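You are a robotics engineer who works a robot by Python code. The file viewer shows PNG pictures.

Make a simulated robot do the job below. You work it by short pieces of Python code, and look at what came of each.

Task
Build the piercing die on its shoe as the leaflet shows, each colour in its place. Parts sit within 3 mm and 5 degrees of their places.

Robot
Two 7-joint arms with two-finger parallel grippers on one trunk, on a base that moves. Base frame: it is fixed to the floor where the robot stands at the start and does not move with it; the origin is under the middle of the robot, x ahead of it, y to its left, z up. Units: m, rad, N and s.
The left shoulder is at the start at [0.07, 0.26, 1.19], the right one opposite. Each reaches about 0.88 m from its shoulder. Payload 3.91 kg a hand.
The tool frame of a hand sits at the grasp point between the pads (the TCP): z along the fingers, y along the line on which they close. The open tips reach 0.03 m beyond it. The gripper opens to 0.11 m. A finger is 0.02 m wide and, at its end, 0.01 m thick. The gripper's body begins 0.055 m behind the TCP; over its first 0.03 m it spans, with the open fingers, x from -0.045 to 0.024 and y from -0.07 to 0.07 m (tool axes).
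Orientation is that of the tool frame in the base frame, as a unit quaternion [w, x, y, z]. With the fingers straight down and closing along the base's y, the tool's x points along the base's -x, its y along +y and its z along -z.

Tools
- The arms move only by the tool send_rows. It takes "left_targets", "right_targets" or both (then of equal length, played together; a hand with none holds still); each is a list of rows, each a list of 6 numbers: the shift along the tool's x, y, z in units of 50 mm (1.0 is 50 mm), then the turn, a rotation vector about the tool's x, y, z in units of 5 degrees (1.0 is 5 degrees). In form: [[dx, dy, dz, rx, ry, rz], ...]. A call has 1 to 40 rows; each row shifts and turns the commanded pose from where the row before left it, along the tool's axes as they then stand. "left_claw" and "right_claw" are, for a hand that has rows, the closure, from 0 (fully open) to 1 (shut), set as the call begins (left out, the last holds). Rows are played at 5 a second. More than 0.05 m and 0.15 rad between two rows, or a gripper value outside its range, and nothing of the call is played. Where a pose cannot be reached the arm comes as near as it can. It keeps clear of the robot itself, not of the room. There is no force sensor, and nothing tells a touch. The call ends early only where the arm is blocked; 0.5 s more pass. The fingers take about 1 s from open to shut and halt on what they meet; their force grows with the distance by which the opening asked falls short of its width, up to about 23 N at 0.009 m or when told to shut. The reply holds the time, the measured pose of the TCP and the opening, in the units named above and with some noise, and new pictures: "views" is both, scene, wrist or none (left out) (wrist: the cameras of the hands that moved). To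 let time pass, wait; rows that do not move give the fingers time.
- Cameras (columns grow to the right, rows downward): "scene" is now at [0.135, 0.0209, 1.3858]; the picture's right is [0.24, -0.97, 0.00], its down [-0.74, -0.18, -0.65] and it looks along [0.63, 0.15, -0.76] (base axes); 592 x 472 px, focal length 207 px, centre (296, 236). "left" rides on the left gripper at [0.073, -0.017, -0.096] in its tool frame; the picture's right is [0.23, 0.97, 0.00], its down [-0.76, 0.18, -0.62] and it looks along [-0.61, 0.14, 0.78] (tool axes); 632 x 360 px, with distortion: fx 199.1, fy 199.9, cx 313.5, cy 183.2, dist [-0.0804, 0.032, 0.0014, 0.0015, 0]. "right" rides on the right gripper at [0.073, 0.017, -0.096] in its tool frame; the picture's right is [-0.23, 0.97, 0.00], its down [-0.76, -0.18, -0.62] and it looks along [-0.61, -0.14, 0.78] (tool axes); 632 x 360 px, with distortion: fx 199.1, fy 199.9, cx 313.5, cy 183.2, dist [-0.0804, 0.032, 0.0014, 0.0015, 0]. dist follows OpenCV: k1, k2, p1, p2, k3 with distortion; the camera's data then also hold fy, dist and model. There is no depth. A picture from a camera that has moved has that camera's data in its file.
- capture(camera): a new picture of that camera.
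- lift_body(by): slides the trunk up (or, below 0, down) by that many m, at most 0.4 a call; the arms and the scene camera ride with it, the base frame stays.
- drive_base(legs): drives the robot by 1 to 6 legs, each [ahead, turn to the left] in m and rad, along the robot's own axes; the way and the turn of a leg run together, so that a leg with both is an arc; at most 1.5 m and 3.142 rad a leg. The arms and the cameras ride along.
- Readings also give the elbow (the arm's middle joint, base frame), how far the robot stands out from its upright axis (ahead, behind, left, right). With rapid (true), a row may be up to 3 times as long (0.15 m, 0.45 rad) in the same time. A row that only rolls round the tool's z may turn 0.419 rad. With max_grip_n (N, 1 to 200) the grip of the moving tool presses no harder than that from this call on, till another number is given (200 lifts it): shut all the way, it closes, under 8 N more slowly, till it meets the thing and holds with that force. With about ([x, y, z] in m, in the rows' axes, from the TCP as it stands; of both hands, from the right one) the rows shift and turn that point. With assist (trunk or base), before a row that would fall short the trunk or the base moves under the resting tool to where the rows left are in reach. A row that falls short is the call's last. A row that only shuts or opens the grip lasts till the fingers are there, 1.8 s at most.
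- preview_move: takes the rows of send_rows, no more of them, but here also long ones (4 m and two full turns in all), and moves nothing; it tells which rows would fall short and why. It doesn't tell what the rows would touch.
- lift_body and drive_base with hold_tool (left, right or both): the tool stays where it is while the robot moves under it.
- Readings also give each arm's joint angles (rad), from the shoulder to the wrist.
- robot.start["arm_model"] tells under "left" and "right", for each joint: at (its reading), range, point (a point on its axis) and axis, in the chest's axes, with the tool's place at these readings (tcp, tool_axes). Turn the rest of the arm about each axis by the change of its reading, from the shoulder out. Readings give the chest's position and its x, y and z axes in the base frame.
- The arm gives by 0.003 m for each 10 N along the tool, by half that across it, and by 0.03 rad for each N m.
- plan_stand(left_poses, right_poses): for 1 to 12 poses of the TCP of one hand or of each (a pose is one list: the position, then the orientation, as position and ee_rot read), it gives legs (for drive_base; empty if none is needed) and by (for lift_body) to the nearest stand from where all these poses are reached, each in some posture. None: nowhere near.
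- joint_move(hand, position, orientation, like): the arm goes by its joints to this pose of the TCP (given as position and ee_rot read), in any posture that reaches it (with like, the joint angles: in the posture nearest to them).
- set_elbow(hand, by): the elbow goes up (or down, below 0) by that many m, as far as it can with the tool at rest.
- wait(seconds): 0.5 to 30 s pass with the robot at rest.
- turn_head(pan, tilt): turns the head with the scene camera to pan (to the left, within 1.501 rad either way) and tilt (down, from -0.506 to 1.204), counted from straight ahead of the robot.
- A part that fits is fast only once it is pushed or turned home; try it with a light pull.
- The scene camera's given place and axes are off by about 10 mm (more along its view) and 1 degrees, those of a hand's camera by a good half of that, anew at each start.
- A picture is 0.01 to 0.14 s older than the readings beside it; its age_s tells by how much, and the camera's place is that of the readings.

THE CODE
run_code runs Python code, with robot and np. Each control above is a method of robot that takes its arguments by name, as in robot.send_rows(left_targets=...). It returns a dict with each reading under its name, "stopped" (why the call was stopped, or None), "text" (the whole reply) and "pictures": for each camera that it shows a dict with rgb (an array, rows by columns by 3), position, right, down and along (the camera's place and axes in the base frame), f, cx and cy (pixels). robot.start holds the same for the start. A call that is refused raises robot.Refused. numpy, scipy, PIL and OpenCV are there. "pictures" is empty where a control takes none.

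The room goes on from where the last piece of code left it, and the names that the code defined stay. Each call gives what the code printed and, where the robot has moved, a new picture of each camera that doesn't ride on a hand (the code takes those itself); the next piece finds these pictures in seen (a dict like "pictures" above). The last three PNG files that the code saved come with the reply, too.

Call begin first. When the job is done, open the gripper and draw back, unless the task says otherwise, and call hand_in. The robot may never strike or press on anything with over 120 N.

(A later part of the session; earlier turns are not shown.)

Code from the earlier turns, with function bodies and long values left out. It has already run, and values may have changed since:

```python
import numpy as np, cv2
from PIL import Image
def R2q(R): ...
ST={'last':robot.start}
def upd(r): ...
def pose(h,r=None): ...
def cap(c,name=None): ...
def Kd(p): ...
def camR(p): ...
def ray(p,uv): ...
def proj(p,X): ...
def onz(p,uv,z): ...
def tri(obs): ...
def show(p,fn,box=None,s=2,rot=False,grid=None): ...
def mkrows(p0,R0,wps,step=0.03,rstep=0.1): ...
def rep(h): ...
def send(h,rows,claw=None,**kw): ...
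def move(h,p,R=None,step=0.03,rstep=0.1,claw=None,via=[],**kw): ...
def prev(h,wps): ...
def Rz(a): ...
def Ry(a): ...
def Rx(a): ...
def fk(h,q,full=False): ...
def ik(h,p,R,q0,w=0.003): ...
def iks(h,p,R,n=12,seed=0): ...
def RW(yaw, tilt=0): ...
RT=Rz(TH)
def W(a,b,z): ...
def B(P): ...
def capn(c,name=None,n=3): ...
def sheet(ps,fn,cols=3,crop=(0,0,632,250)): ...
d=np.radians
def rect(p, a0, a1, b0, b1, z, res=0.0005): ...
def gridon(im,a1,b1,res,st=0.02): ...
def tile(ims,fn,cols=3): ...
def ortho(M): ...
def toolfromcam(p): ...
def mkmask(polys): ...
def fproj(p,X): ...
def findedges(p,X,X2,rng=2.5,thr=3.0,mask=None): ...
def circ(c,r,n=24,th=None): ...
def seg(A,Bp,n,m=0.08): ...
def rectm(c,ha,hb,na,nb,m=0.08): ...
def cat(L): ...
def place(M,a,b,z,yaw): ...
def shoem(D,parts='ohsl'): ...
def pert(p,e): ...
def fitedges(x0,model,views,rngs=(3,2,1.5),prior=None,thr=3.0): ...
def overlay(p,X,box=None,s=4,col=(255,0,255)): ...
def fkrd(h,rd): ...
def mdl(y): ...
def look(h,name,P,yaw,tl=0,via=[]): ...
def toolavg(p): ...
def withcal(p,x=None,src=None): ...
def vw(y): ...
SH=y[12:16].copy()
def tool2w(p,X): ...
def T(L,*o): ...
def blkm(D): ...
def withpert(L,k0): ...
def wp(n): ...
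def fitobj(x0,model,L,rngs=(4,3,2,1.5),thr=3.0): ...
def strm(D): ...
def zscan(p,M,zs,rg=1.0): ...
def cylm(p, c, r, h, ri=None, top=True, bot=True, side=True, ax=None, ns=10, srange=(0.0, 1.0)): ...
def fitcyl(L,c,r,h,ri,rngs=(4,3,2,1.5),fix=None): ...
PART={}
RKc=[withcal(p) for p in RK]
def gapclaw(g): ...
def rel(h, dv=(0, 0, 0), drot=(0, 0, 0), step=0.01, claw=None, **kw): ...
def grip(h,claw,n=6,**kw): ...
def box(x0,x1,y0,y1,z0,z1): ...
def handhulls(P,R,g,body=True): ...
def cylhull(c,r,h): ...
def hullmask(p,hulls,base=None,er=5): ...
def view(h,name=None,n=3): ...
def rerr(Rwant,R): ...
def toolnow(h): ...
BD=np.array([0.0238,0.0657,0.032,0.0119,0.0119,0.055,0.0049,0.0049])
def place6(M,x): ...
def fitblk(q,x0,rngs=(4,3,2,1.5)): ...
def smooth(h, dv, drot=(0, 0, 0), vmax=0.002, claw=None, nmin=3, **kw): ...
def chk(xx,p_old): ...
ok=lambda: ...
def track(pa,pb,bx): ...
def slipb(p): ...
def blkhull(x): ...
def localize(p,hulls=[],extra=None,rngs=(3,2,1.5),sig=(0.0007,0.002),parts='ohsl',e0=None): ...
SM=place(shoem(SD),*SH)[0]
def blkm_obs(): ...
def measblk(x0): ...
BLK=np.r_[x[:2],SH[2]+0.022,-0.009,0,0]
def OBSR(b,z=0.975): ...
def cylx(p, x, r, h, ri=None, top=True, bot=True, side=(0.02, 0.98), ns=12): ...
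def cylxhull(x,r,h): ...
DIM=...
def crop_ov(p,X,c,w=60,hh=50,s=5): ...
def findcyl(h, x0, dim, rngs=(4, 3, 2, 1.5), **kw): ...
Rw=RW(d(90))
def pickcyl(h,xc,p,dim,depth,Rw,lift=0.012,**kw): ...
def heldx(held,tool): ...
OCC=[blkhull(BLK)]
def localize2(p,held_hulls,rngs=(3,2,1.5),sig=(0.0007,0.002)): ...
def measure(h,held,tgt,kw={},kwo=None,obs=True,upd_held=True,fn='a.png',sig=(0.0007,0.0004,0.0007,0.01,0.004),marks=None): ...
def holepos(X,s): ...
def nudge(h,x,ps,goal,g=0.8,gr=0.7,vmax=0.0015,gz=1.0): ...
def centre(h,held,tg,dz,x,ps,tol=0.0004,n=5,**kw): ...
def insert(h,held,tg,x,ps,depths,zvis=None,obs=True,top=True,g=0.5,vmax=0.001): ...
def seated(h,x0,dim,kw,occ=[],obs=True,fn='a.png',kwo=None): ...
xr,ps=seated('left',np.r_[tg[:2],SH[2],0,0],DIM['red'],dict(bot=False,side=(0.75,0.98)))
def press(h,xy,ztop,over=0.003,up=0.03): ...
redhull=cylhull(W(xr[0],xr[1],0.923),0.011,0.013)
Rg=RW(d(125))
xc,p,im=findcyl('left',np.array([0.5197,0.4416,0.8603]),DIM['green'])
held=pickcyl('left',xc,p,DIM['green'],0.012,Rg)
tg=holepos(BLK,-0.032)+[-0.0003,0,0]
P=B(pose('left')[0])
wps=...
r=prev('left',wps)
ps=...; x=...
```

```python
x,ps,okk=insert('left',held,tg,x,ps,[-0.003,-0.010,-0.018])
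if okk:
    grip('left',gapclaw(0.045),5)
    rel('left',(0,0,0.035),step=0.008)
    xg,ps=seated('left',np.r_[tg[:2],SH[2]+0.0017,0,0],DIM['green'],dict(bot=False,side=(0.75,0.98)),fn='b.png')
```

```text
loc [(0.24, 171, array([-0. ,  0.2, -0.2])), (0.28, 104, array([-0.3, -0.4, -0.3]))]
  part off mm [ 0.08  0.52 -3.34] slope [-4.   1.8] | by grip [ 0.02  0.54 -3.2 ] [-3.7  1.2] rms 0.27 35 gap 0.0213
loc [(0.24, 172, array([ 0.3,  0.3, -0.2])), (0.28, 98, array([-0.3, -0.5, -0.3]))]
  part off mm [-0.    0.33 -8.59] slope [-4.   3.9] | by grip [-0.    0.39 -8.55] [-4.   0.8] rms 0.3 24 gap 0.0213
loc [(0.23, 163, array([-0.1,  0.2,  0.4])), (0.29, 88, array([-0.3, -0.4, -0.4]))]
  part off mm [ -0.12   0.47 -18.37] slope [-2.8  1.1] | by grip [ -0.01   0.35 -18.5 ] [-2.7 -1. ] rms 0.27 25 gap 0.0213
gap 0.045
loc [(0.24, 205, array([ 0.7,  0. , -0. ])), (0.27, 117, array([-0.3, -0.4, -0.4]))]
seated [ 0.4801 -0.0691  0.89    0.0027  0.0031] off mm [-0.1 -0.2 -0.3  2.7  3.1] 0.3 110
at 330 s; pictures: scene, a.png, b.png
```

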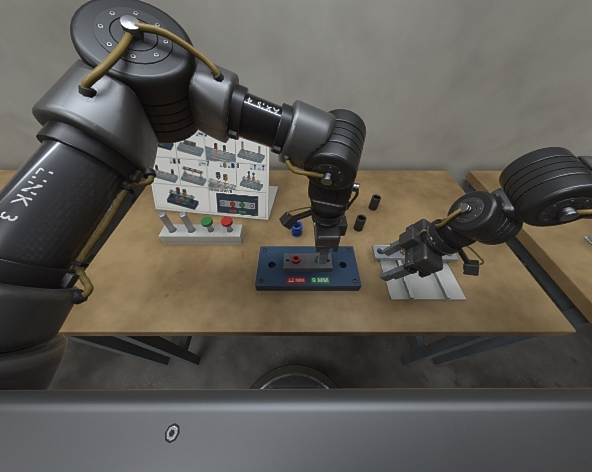

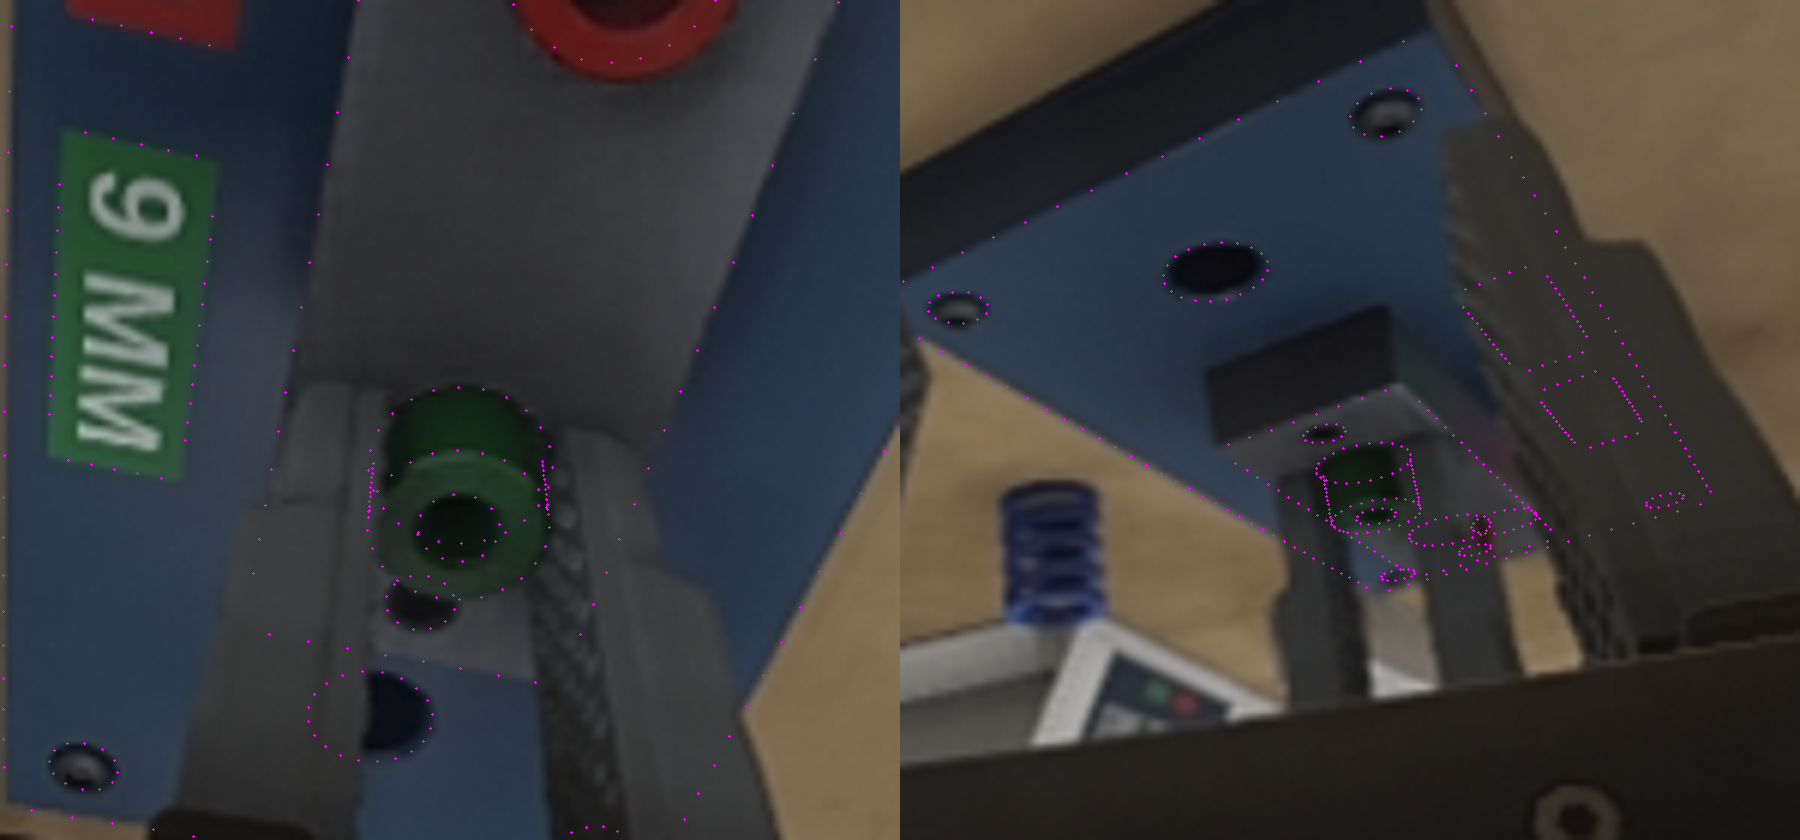

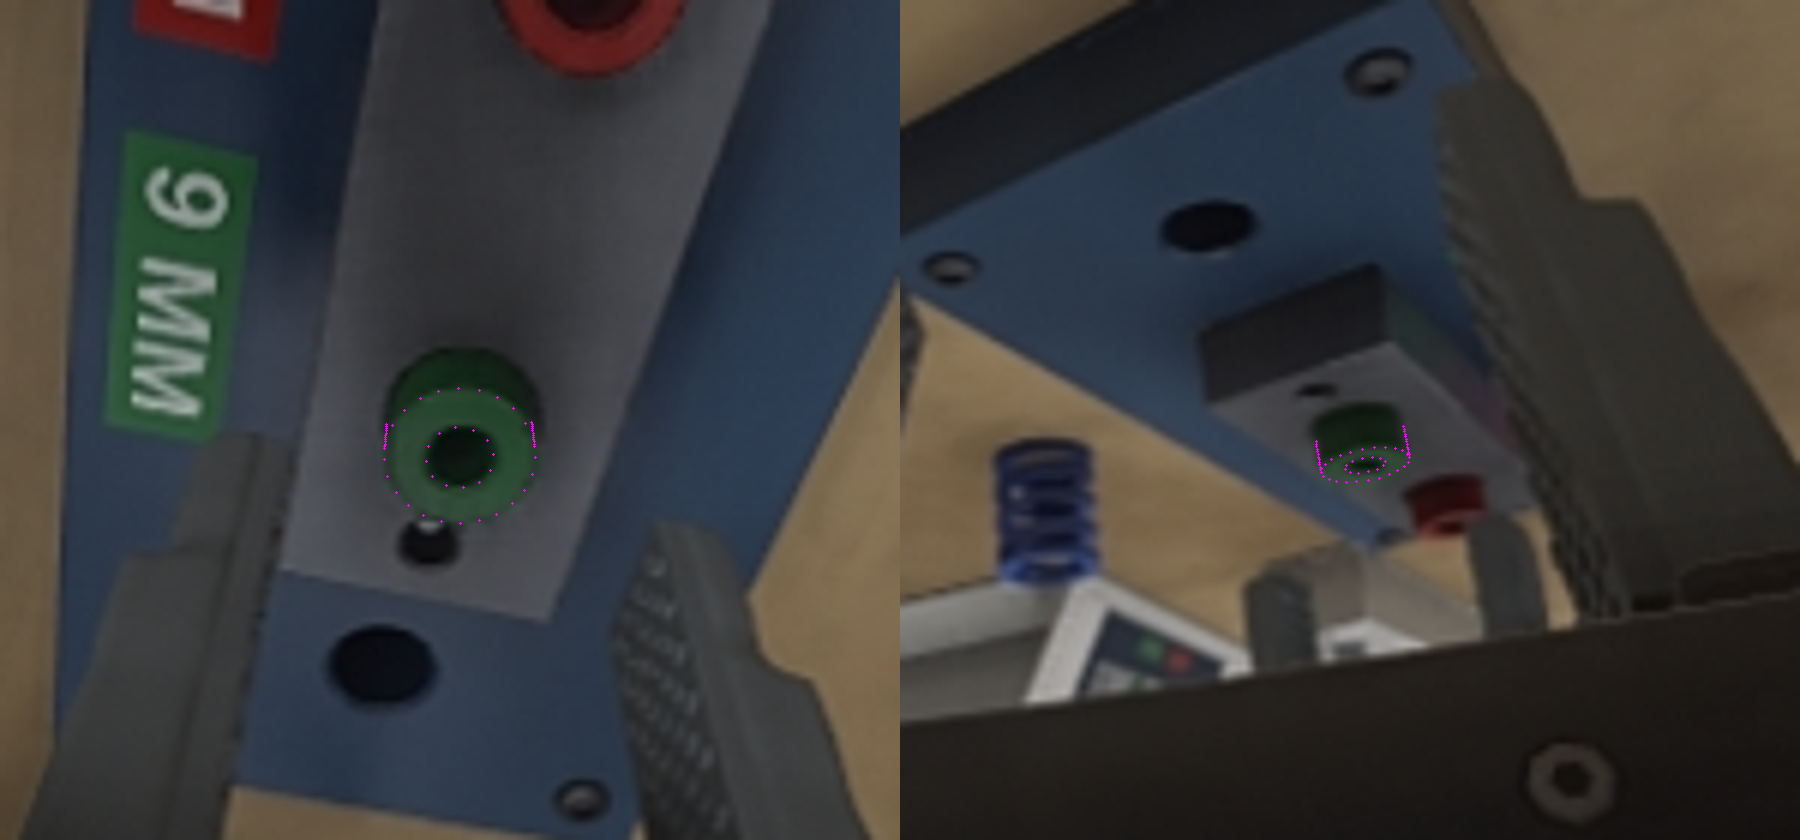

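```python
greenhull=cylhull(W(xg[0],xg[1],0.923),0.011,0.013)
OCC.append(greenhull); EXTRA=[(place6(blkm(BD),BLK),[redhull,greenhull])]
rel('left',(0,0.05,0.06),step=0.02)
print('rack corners',T(RKc,(1,(300+468/6,10/6)),(2,(280+(1243-840)/6,20+477/6)),(6,(220+1108/6,120+103/6))),T(RKc,(1,(300+108/6,1118/6)),(2,(280+(1003-840)/6,20+1218/6)),(6,(220+180/6,120+483/6))))
ims=[]
for nm,c in (('postA',(0.6009,0.3825)),('postB',(0.6026,0.3229))):
    L=[RKc[k] for k in((1,2,3,5) if nm=='postA' else (1,2,6))]
    def mdl(x): return [cat([cylx(p,np.r_[x[:2],0.9,x[3:5]],x[5],x[2]-0.9-0.002,top=False,bot=False),cylx(p,np.r_[x[:2],0.9,x[3:5]],x[6],x[2]-0.9,bot=False,side=None)]) for p in L]
    x,rms,n=fitedges(np.r_[c,0.9675,0,0,0.01,0.008],mdl,lambda x:L,rngs=(3,2,1.5,1.2)); print(nm,x,rms,n); PART[nm]=x
    ims+=[crop_ov(p,M[0],W(*c,0.94),40,45,6) for p,M in list(zip(L,mdl(x)))[:3]]
tile(ims,'a.png',3)
prev('left',[(W(0.481,-0.137,1.02),Rw),(W(0.481,-0.137,0.96),Rw)])
for z in (1.02,0.96): print(ik('left',W(0.481,-0.137,z),Rw,np.array(ST['last']['left_joint angles'])))
```

```text
rack corners (array([0.5772, 0.4168, 0.8994]), [0.6, 0.5, 0.1]) (array([0.5768, 0.1705, 0.9004]), [0.4, 0.5, 0.4])
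postA [ 0.6009  0.3825  0.9701 -0.0025  0.0068  0.0097  0.0078] 0.2267938951034568 144
postB [ 0.6012  0.3229  0.9698 -0.006   0.0053  0.0098  0.0079] 0.26601578760919115 140
every row is in reach
(array([ 2.1057, -0.3727, -1.9176,  1.4346, -1.0798,  0.5626,  1.8605]), np.float64(7.559935598658883e-05))
(array([ 1.9512, -0.3863, -1.9336,  1.4235, -1.1108,  0.4196,  1.8427]), np.float64(7.852907731993426e-05))
at 332 s; pictures: scene, a.png
```

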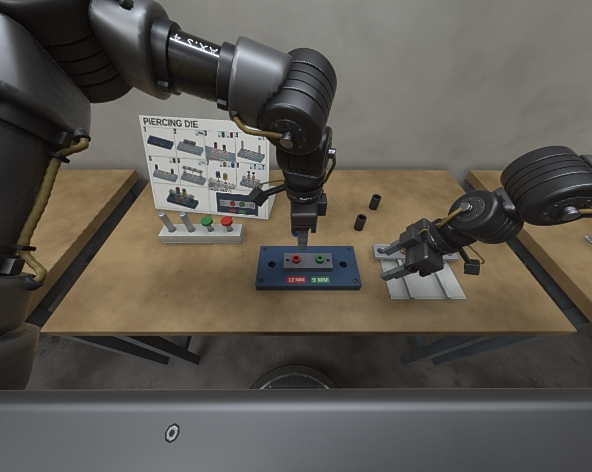

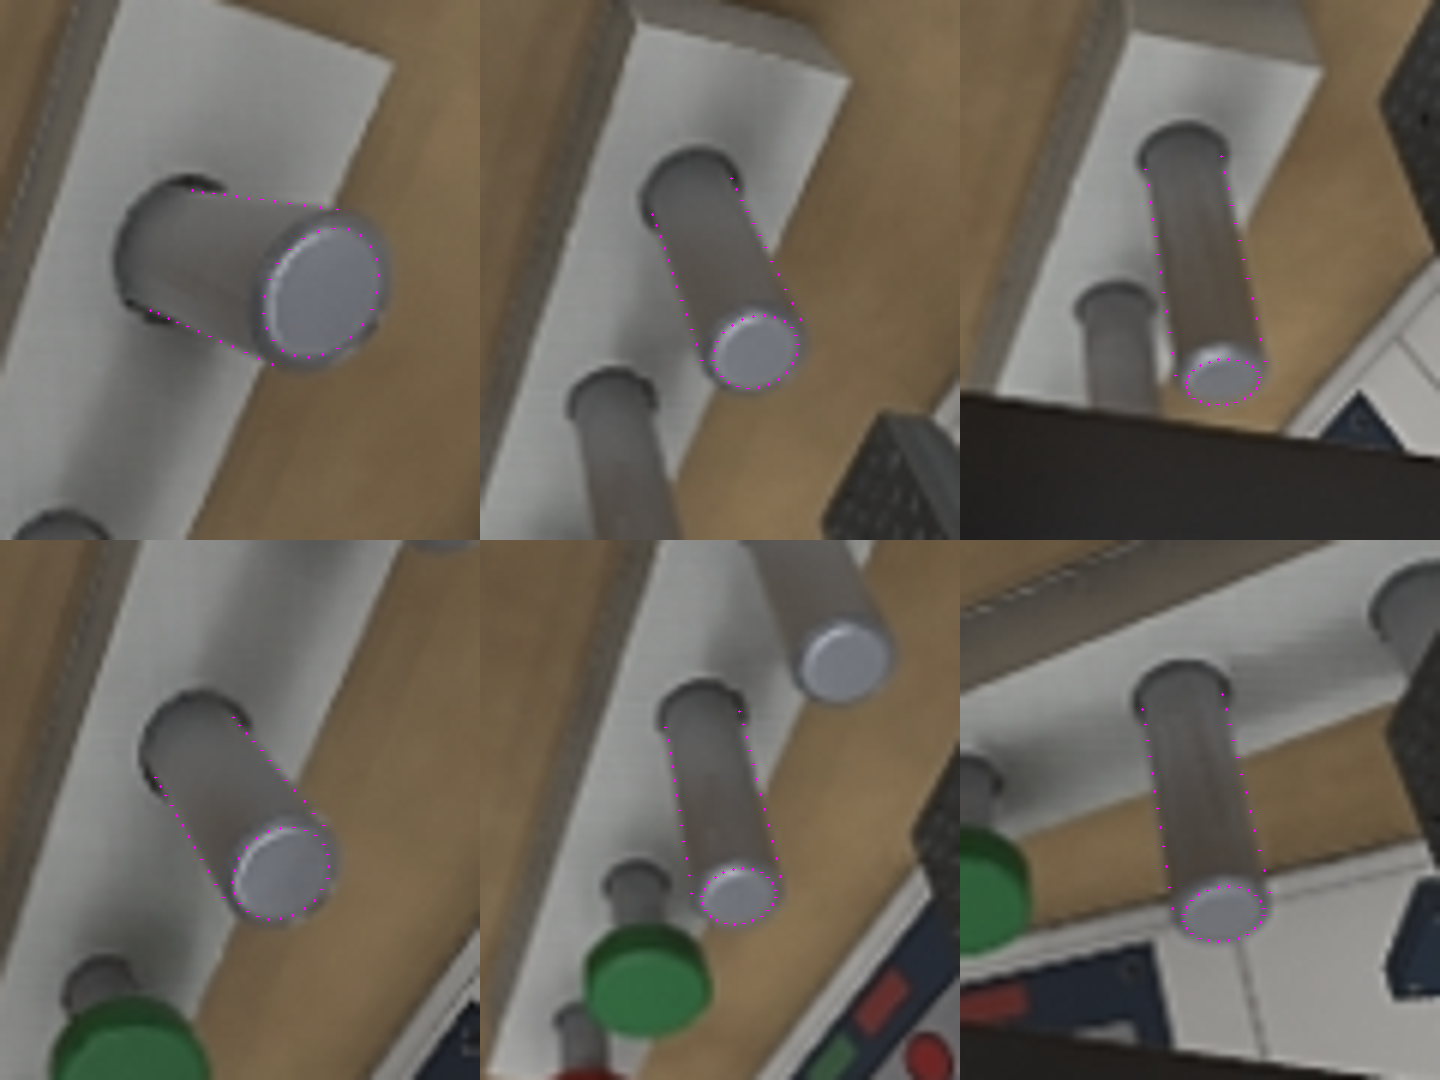

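```python
DIM['post']=(0.0098,0.106,0.0079)
kwp=dict(top=False,bot=False,side=(0.37,0.97))
move('left',W(0.601,0.3828,1.025),Rw,via=[(W(0.50,0.20,1.05),Rw),(W(0.601,0.3828,1.05),Rw)],claw=gapclaw(0.048),step=0.025)
xc,p,im=findcyl('left',np.array([0.601,0.3828,0.864]),DIM['post'],**kwp); print(rerr(Rw,p['tool'][1]))
held=pickcyl('left',xc,p,DIM['post'],0.032,Rw,lift=0.008,**kwp)
```

```text
part [0.6009 0.384 ] 0.3 34 tool [0.5991 0.3827 1.0251] diff mm [1.7269 1.3602]
[-0.0039  0.002   0.0003]
part [0.6015 0.3835] 0.26 34 tool [0.601  0.3827 1.0073] diff mm [0.5664 0.821 ]
part [0.602  0.3832] 0.23 33 tool [0.6033 0.3822 0.967 ] diff mm [-1.2731  0.9707]
part [0.6012 0.3834] 0.26 34 tool [0.6015 0.3852 0.9691] diff mm [-0.2746 -1.7543]
part [0.6018 0.3844] 0.24 34 tool [0.6015 0.3832 0.9674] diff mm [0.2185 1.1962]
tilt [-0.0052  0.0027 -0.0007]
gap 0.0252
gap 0.0199
part [0.6015 0.3844] 0.21 11 tool [0.6018 0.3832 0.9671] diff mm [-0.2957  1.1574]
gap 0.0199 held [ 0.0006 -0.0006  0.1031] [ 0.0051  0.0026 -1.    ]
at 349 s; pictures: scene, a.png
```

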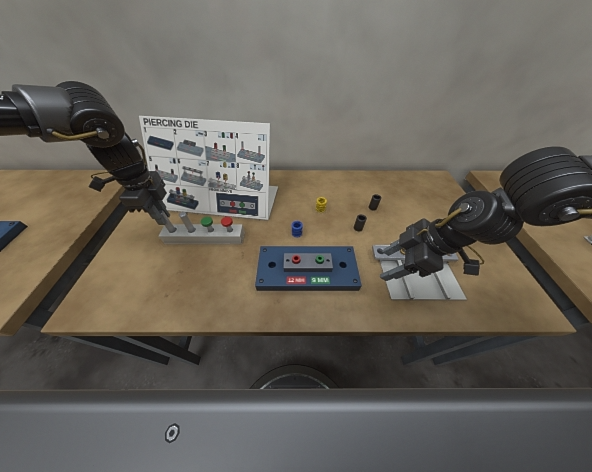

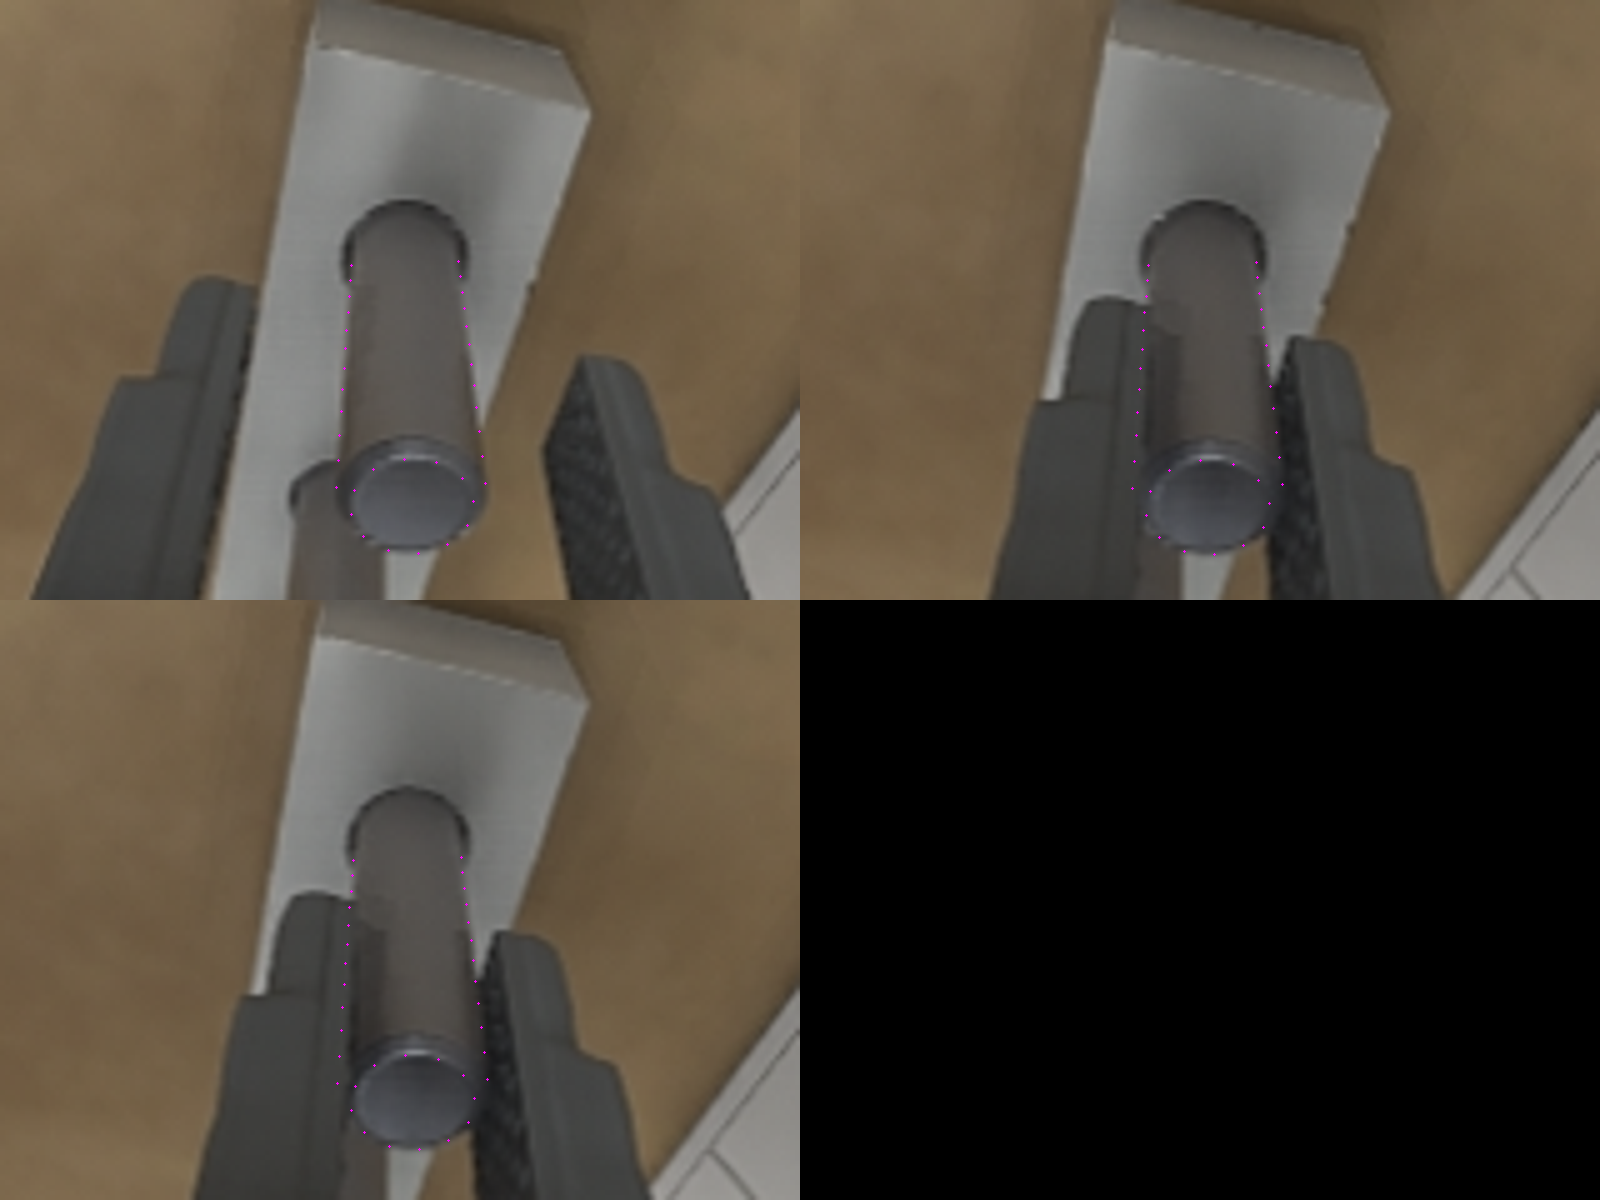

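```python
smooth('left',(0,0,0.04),vmax=0.002)
smooth('left',(0,0,0.028),vmax=0.004)
p=view('left'); xh=heldx(held,p['tool']); print(xh,p['rd']['left_finger_gap'])
Image.fromarray(crop_ov(p,cylx(p,xh,*DIM['post'],top=False)[0],W(*xh[:2],xh[2]+0.06),80,70,6)).save('a.png')
OB=(W(0.385,-0.24,0.96),RW(d(-132),d(25)))
r=prev('right',[OB]); print(ik('right',*OB,np.array(ST['last']['right_joint angles'])))
```

```text
[0.5999 0.3849 0.9397 0.0014 0.001 ] 0.0199
right hand would fall short: row 1, 2 (row 1: joint 4 at its end (1 is at the shoulder); short by 0.019 m and 0.14 rad; the last pose is in reach with the trunk moved by 0.15 m; with assist the robot looks for a place from which the rows are in reach)
(array([ 2.2424,  0.8262, -2.5656,  2.5133, -0.5602, -0.2283,  2.0907]), np.float64(0.052343214895930495))
at 357 s; pictures: scene, a.png
```

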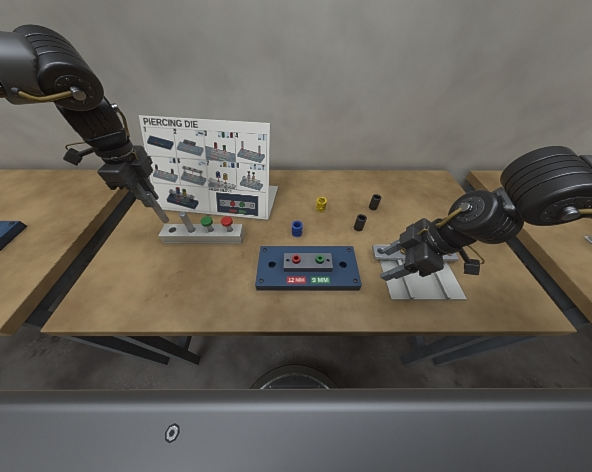

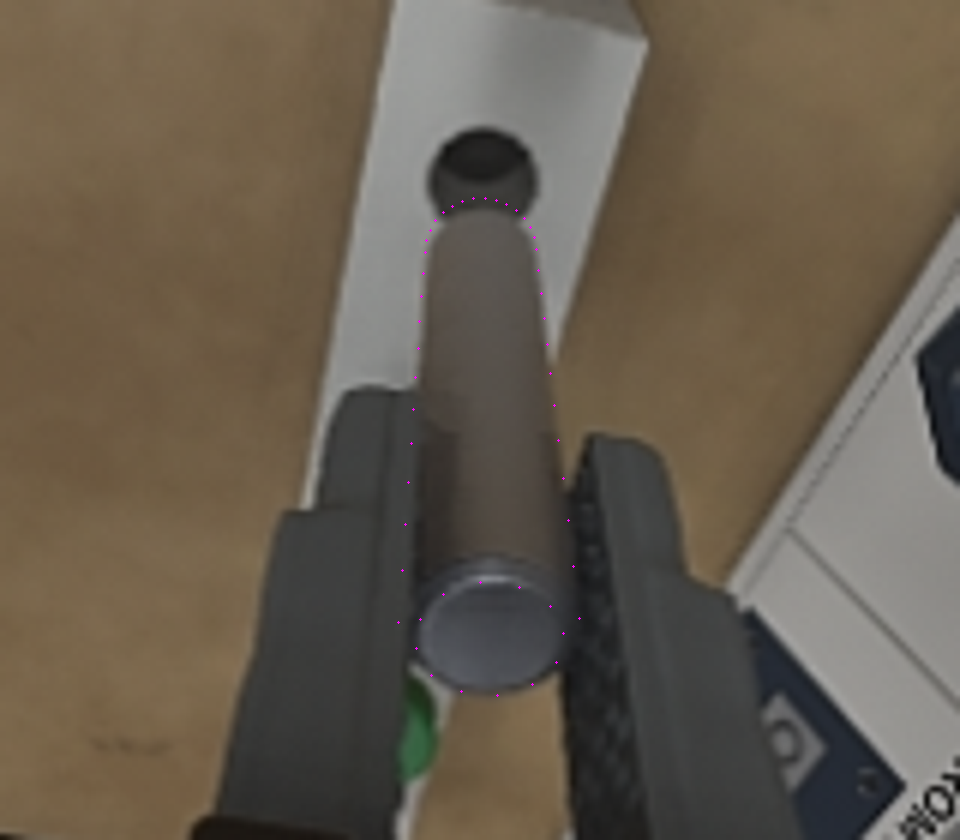

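```python
OB=(W(0.565,-0.255,0.985),RW(d(-52),d(25)))
r=prev('right',[(W(0.50,-0.27,1.0),RW(d(-85),d(25))),OB])
tg=holepos(SH,-0.1); print(tg)
P=B(pose('left')[0])
wps=[(W(0.50,P[1],1.045),Rw),(W(0.47,0.15,1.05),Rw),(W(tg[0],tg[1],1.05),Rw),(W(tg[0],tg[1],tg[2]+0.103+0.015),Rw)]
r2=prev('left',wps)
if 'every row' in r['text'] and 'every row' in r2['text']:
    move('right',*OB,via=[(W(0.50,-0.27,1.0),RW(d(-85),d(25)))],step=0.02)
    move('left',*wps[-1],via=wps[:-1],step=0.01)
    pl=localize2(view('left'),[]); pr=localize2(view('right'),[]); xh=heldx(held,pl['tool']); print(xh,pl['loc'],pr['loc'],ST['last']['left_joint angles'])
    tile([crop_ov(q,np.vstack([SM,cylx(q,xh,*DIM['post'],top=False)[0]]),W(*xh[:2],xh[2]+0.03),75,80,6) for q in (pl,pr)],'a.png',2)
```

```text
every row is in reach
[ 0.4806 -0.1372  0.8886]
every row is in reach
[ 0.4797 -0.136   0.9059  0.0013  0.008 ] (0.22, 148, array([0.4, 0.5, 0.2])) (0.26, 122, array([0.2, 0.2, 0.5])) [2.047, -0.363, -1.878, 1.433, -1.141, 0.501, 1.838]
at 375 s; pictures: scene, a.png
```

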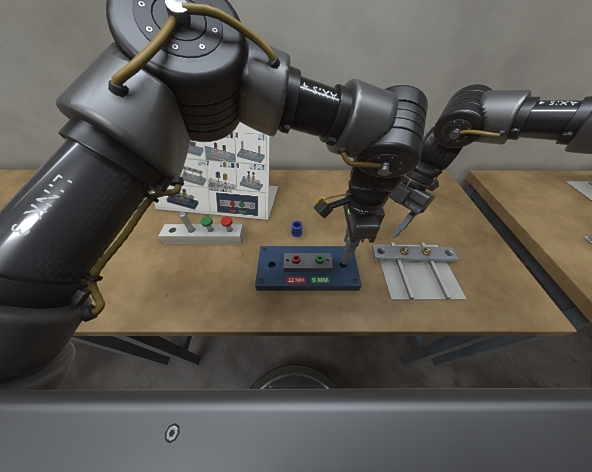

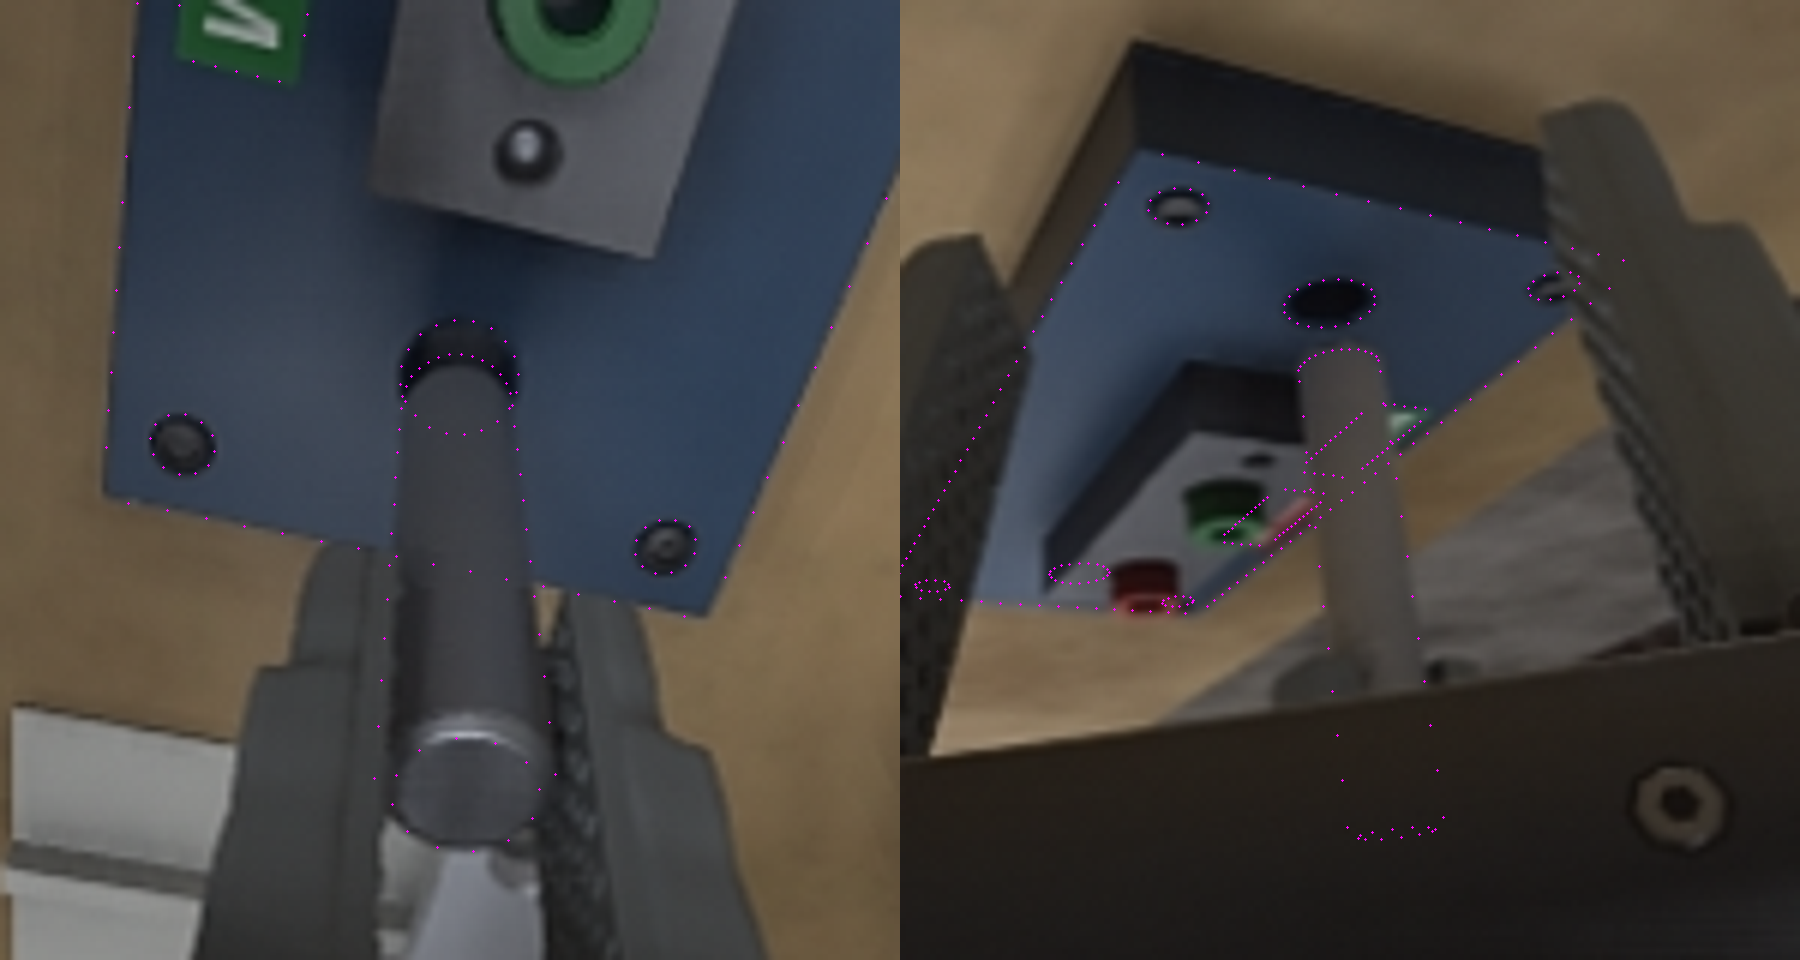

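```python
def cylx(p,x,r,h,ri=None,top=True,bot=True,side=(0.02,0.98),ns=12,ch=0,rings=[],more=[]):
    u=RT@np.array([x[3],x[4],1.]); u/=np.linalg.norm(u); c=W(*x[:3])
    v=np.array(p['position'])-c; e1=v-u*(v@u); D=np.linalg.norm(e1); e1/=D; e2=np.cross(u,e1)
    al=np.arccos(min(0.99,r/D)); L=[]
    ring=lambda z,rr,t:c+u*z+rr*(np.cos(t)[:,None]*e1+np.sin(t)[:,None]*e2)
    def arc(z,rr,t): L.append((ring(z,rr,t),ring(z,rr,t+0.01)))
    full=np.arange(24)*np.pi/12
    if top: arc(h,r,full)
    if ri: arc(h,ri,full[::2]+0.1)
    if bot:
        if ch and (v@u)<D-r: arc(0,r-ch,np.linspace(-al,al,14)*0.55)
        else: arc(ch,r,np.linspace(-al,al,14)*0.9)
    if side:
        for s in(1,-1):
            e=ring(0,r,np.array([s*al]))[0]; L.append(seg(e+u*h*side[0],e+u*h*side[1],ns,0))
    for z,rr,t0,t1 in rings: arc(z,rr,np.linspace(t0,t1,14))
    for rr,z0,z1,nn in more:
        a2=np.arccos(min(0.99,rr/D))
        for s in(1,-1):
            e=ring(0,rr,np.array([s*a2]))[0]; L.append(seg(e+u*z0,e+u*z1,nn,0))
    return cat(L)
kwp2=dict(top=False,ch=0.002,side=(0.04,0.97),ns=24)
def refit(held,ps,kw,x0=None):
    r,h,ri=held['dim']
    if x0 is None: x0=heldx(held,ps[0]['tool'])
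    y0=np.r_[x0,r,h]
    for q in ps: q['mask']=q['mask0']
    y,rms,n=fitedges(y0,lambda y:[cylx(q,y[:5],y[5],y[6],ri,**kw) for q in ps],lambda y:ps,rngs=(3,2,1.5,1.2),prior=lambda y:(y-y0)*np.array([300,300,100,100,30,1000,100]))
    print(y,y-y0,rms,n); P,R=ps[0]['tool']; u=RT@np.array([y[3],y[4],1]); u/=np.linalg.norm(u)
    held.update(c=R.T@(W(*y[:3])-P),u=R.T@u,dim=(y[5],y[6],ri)); print(held['c'],held['u'],'top',held['c']+held['u']*y[6])
    tile([crop_ov(q,cylx(q,y[:5],*held['dim'],**kw)[0],W(*y[:2],y[2]+0.03),75,80,6) for q in ps],'b.png',2)
refit(held,[pl,pr],kwp2)
x,x0,ps=measure('left',held,tg,kw=kwp2)
x,ps=centre('left',held,tg,0.003,x,ps,tol=0.0005,kw=kwp2)
```

```text
[ 0.4803 -0.1378  0.9048 -0.0003  0.0101  0.0099  0.1052] [ 0.0006 -0.0017 -0.0011 -0.0016  0.0021  0.0001 -0.0008] 0.1915601085632316 87
[-0.0011  0.0001  0.1042] [ 0.0071  0.001  -1.    ] top [-0.0003  0.0002 -0.001 ]
loc [(0.21, 140, array([0.4, 0.4, 0.1])), (0.2, 105, array([0.1, 0.2, 0.5]))]
  part off mm [-0.25 -0.64 16.06] slope [-0.5  9.9] | by grip [-0.24 -0.59 16.09] [-0.1  9.5] rms 0.22 88 gap 0.0199
loc [(0.2, 128, array([-0.2,  0. ,  0.5])), (0.22, 89, array([0.1, 0.2, 0.5]))]
  part off mm [-0.18  0.28  1.84] slope [1.4 0.3] | by grip [-0.31  0.58  2.7 ] [1.1 2.6] rms 0.23 88 gap 0.0199
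at 380 s; pictures: scene, b.png, a.png
```

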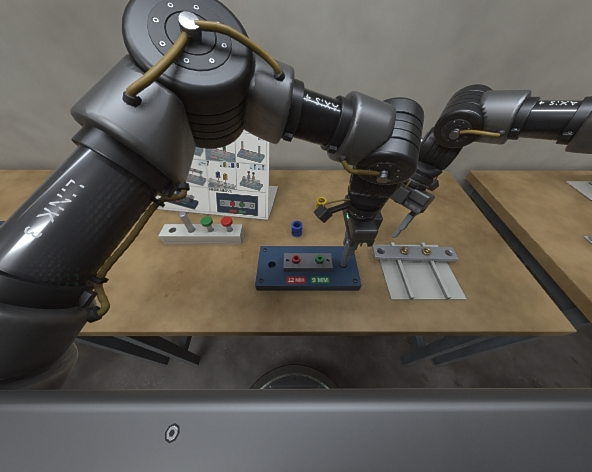

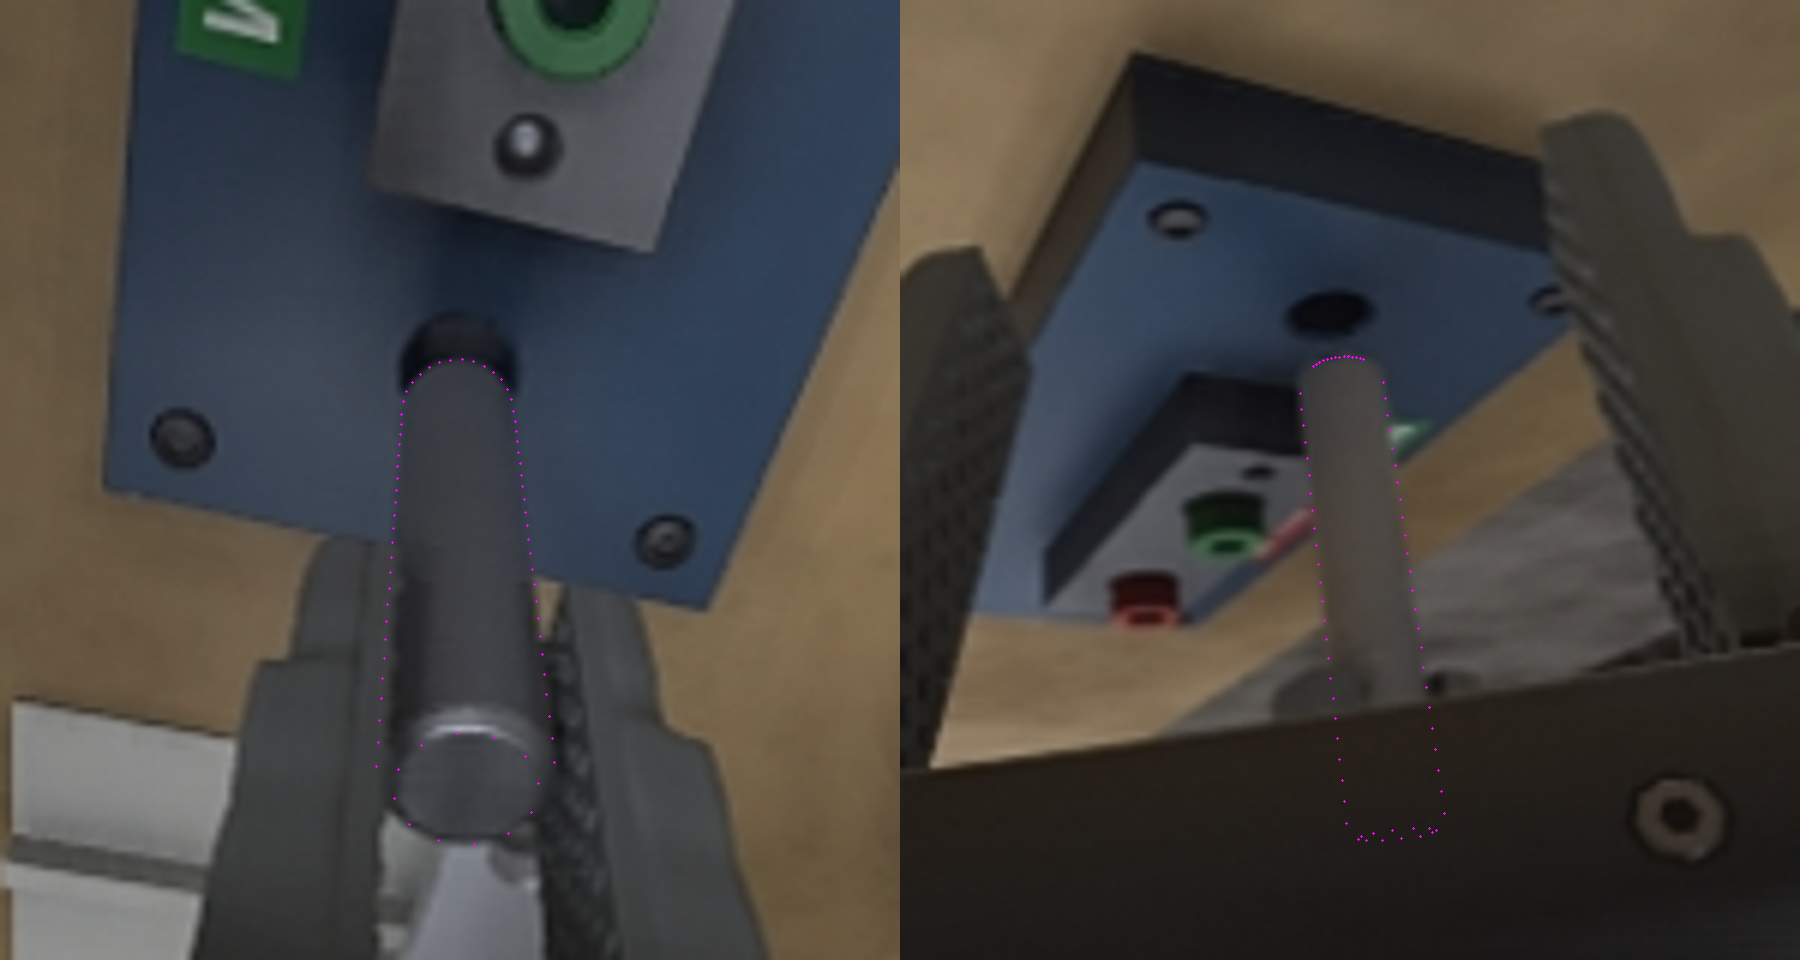

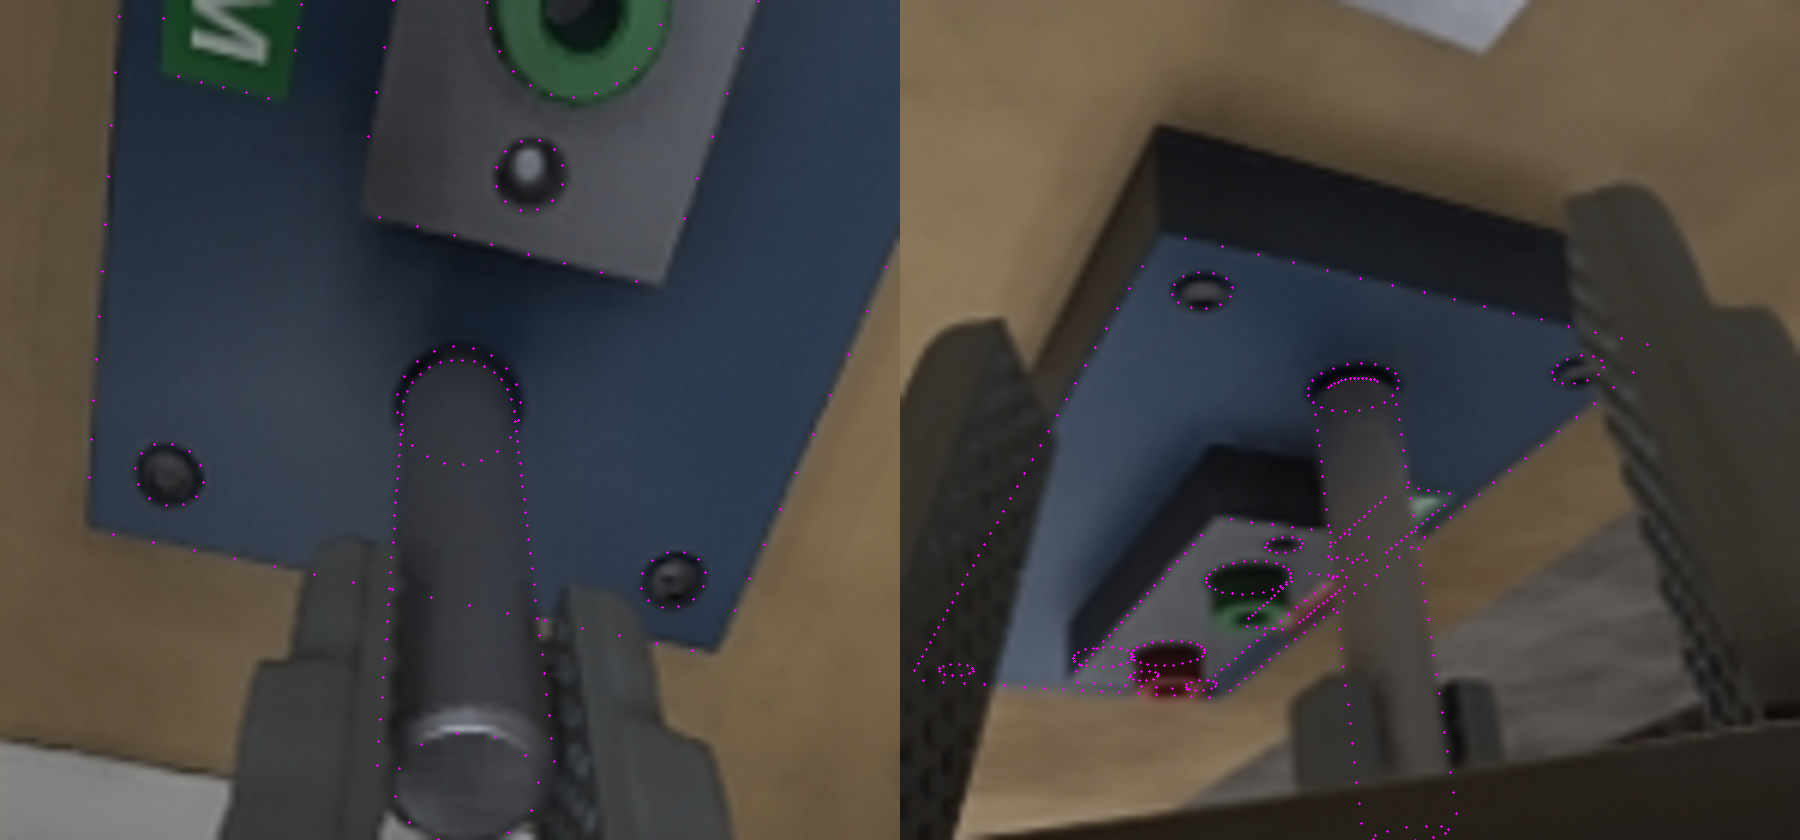

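```python
def insert(h,held,tg,x,ps,depths,obs=True,g=0.5,vmax=0.001,kw=dict(top=True),s1=0.98):
    for dz in depths:
        nudge(h,x,ps,tg+[0,0,dz],g=g,gr=0.4,vmax=vmax)
        k=dict(kw); 
        if not k.pop('over',False): k.update(bot=False,side=(min(0.9,max(0.02,(-dz+0.003)/held['dim'][1])),s1))
        x,x0,ps=measure(h,held,tg,kw=k,obs=obs,sig=(0.001,0.0005,0.003,0.02,0.004))
        if abs(x[2]-x0[2])>0.002 or x0[2]-tg[2]-dz>0.003 or abs(x[4]-x0[4])>0.02: print('CHECK: resists or slid'); return x,ps,False
    return x,ps,True
x,ps,okk=insert('left',held,tg,x,ps,[-0.004,-0.010,-0.016,-0.022],kw=kwp2)
```

```text
loc [(0.2, 128, array([-0.1, -0.1, -0.1])), (0.2, 88, array([0.1, 0.1, 0.4]))]
  part off mm [-0.44  0.88 -2.35] slope [-0.2  4.8] | by grip [-0.41  0.54 -3.  ] [0.3 2.5] rms 0.28 57 gap 0.0199
loc [(0.21, 127, array([-0.1,  0.6,  0.5])), (0.21, 88, array([0.1, 0.2, 0.5]))]
  part off mm [  0.3    0.33 -11.64] slope [1.4 0.4] | by grip [  0.23   0.24 -11.47] [1.8 1.6] rms 0.29 53 gap 0.0199
loc [(0.22, 124, array([-0.4,  0.2, -0.2])), (0.2, 87, array([0.1, 0.2, 0.5]))]
  part off mm [  0.1    0.09 -15.69] slope [1.2 0.9] | by grip [  0.05   0.13 -15.67] [1.5 0.2] rms 0.3 54 gap 0.0199
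loc [(0.22, 124, array([ 0.4,  0.6, -0.8])), (0.22, 86, array([0.1, 0.1, 0.5]))]
  part off mm [ -0.19   0.23 -21.33] slope [-0.3  1.3] | by grip [ -0.15   0.13 -21.4 ] [-0.2  0.5] rms 0.31 46 gap 0.0199
at 392 s; pictures: scene, a.png
```

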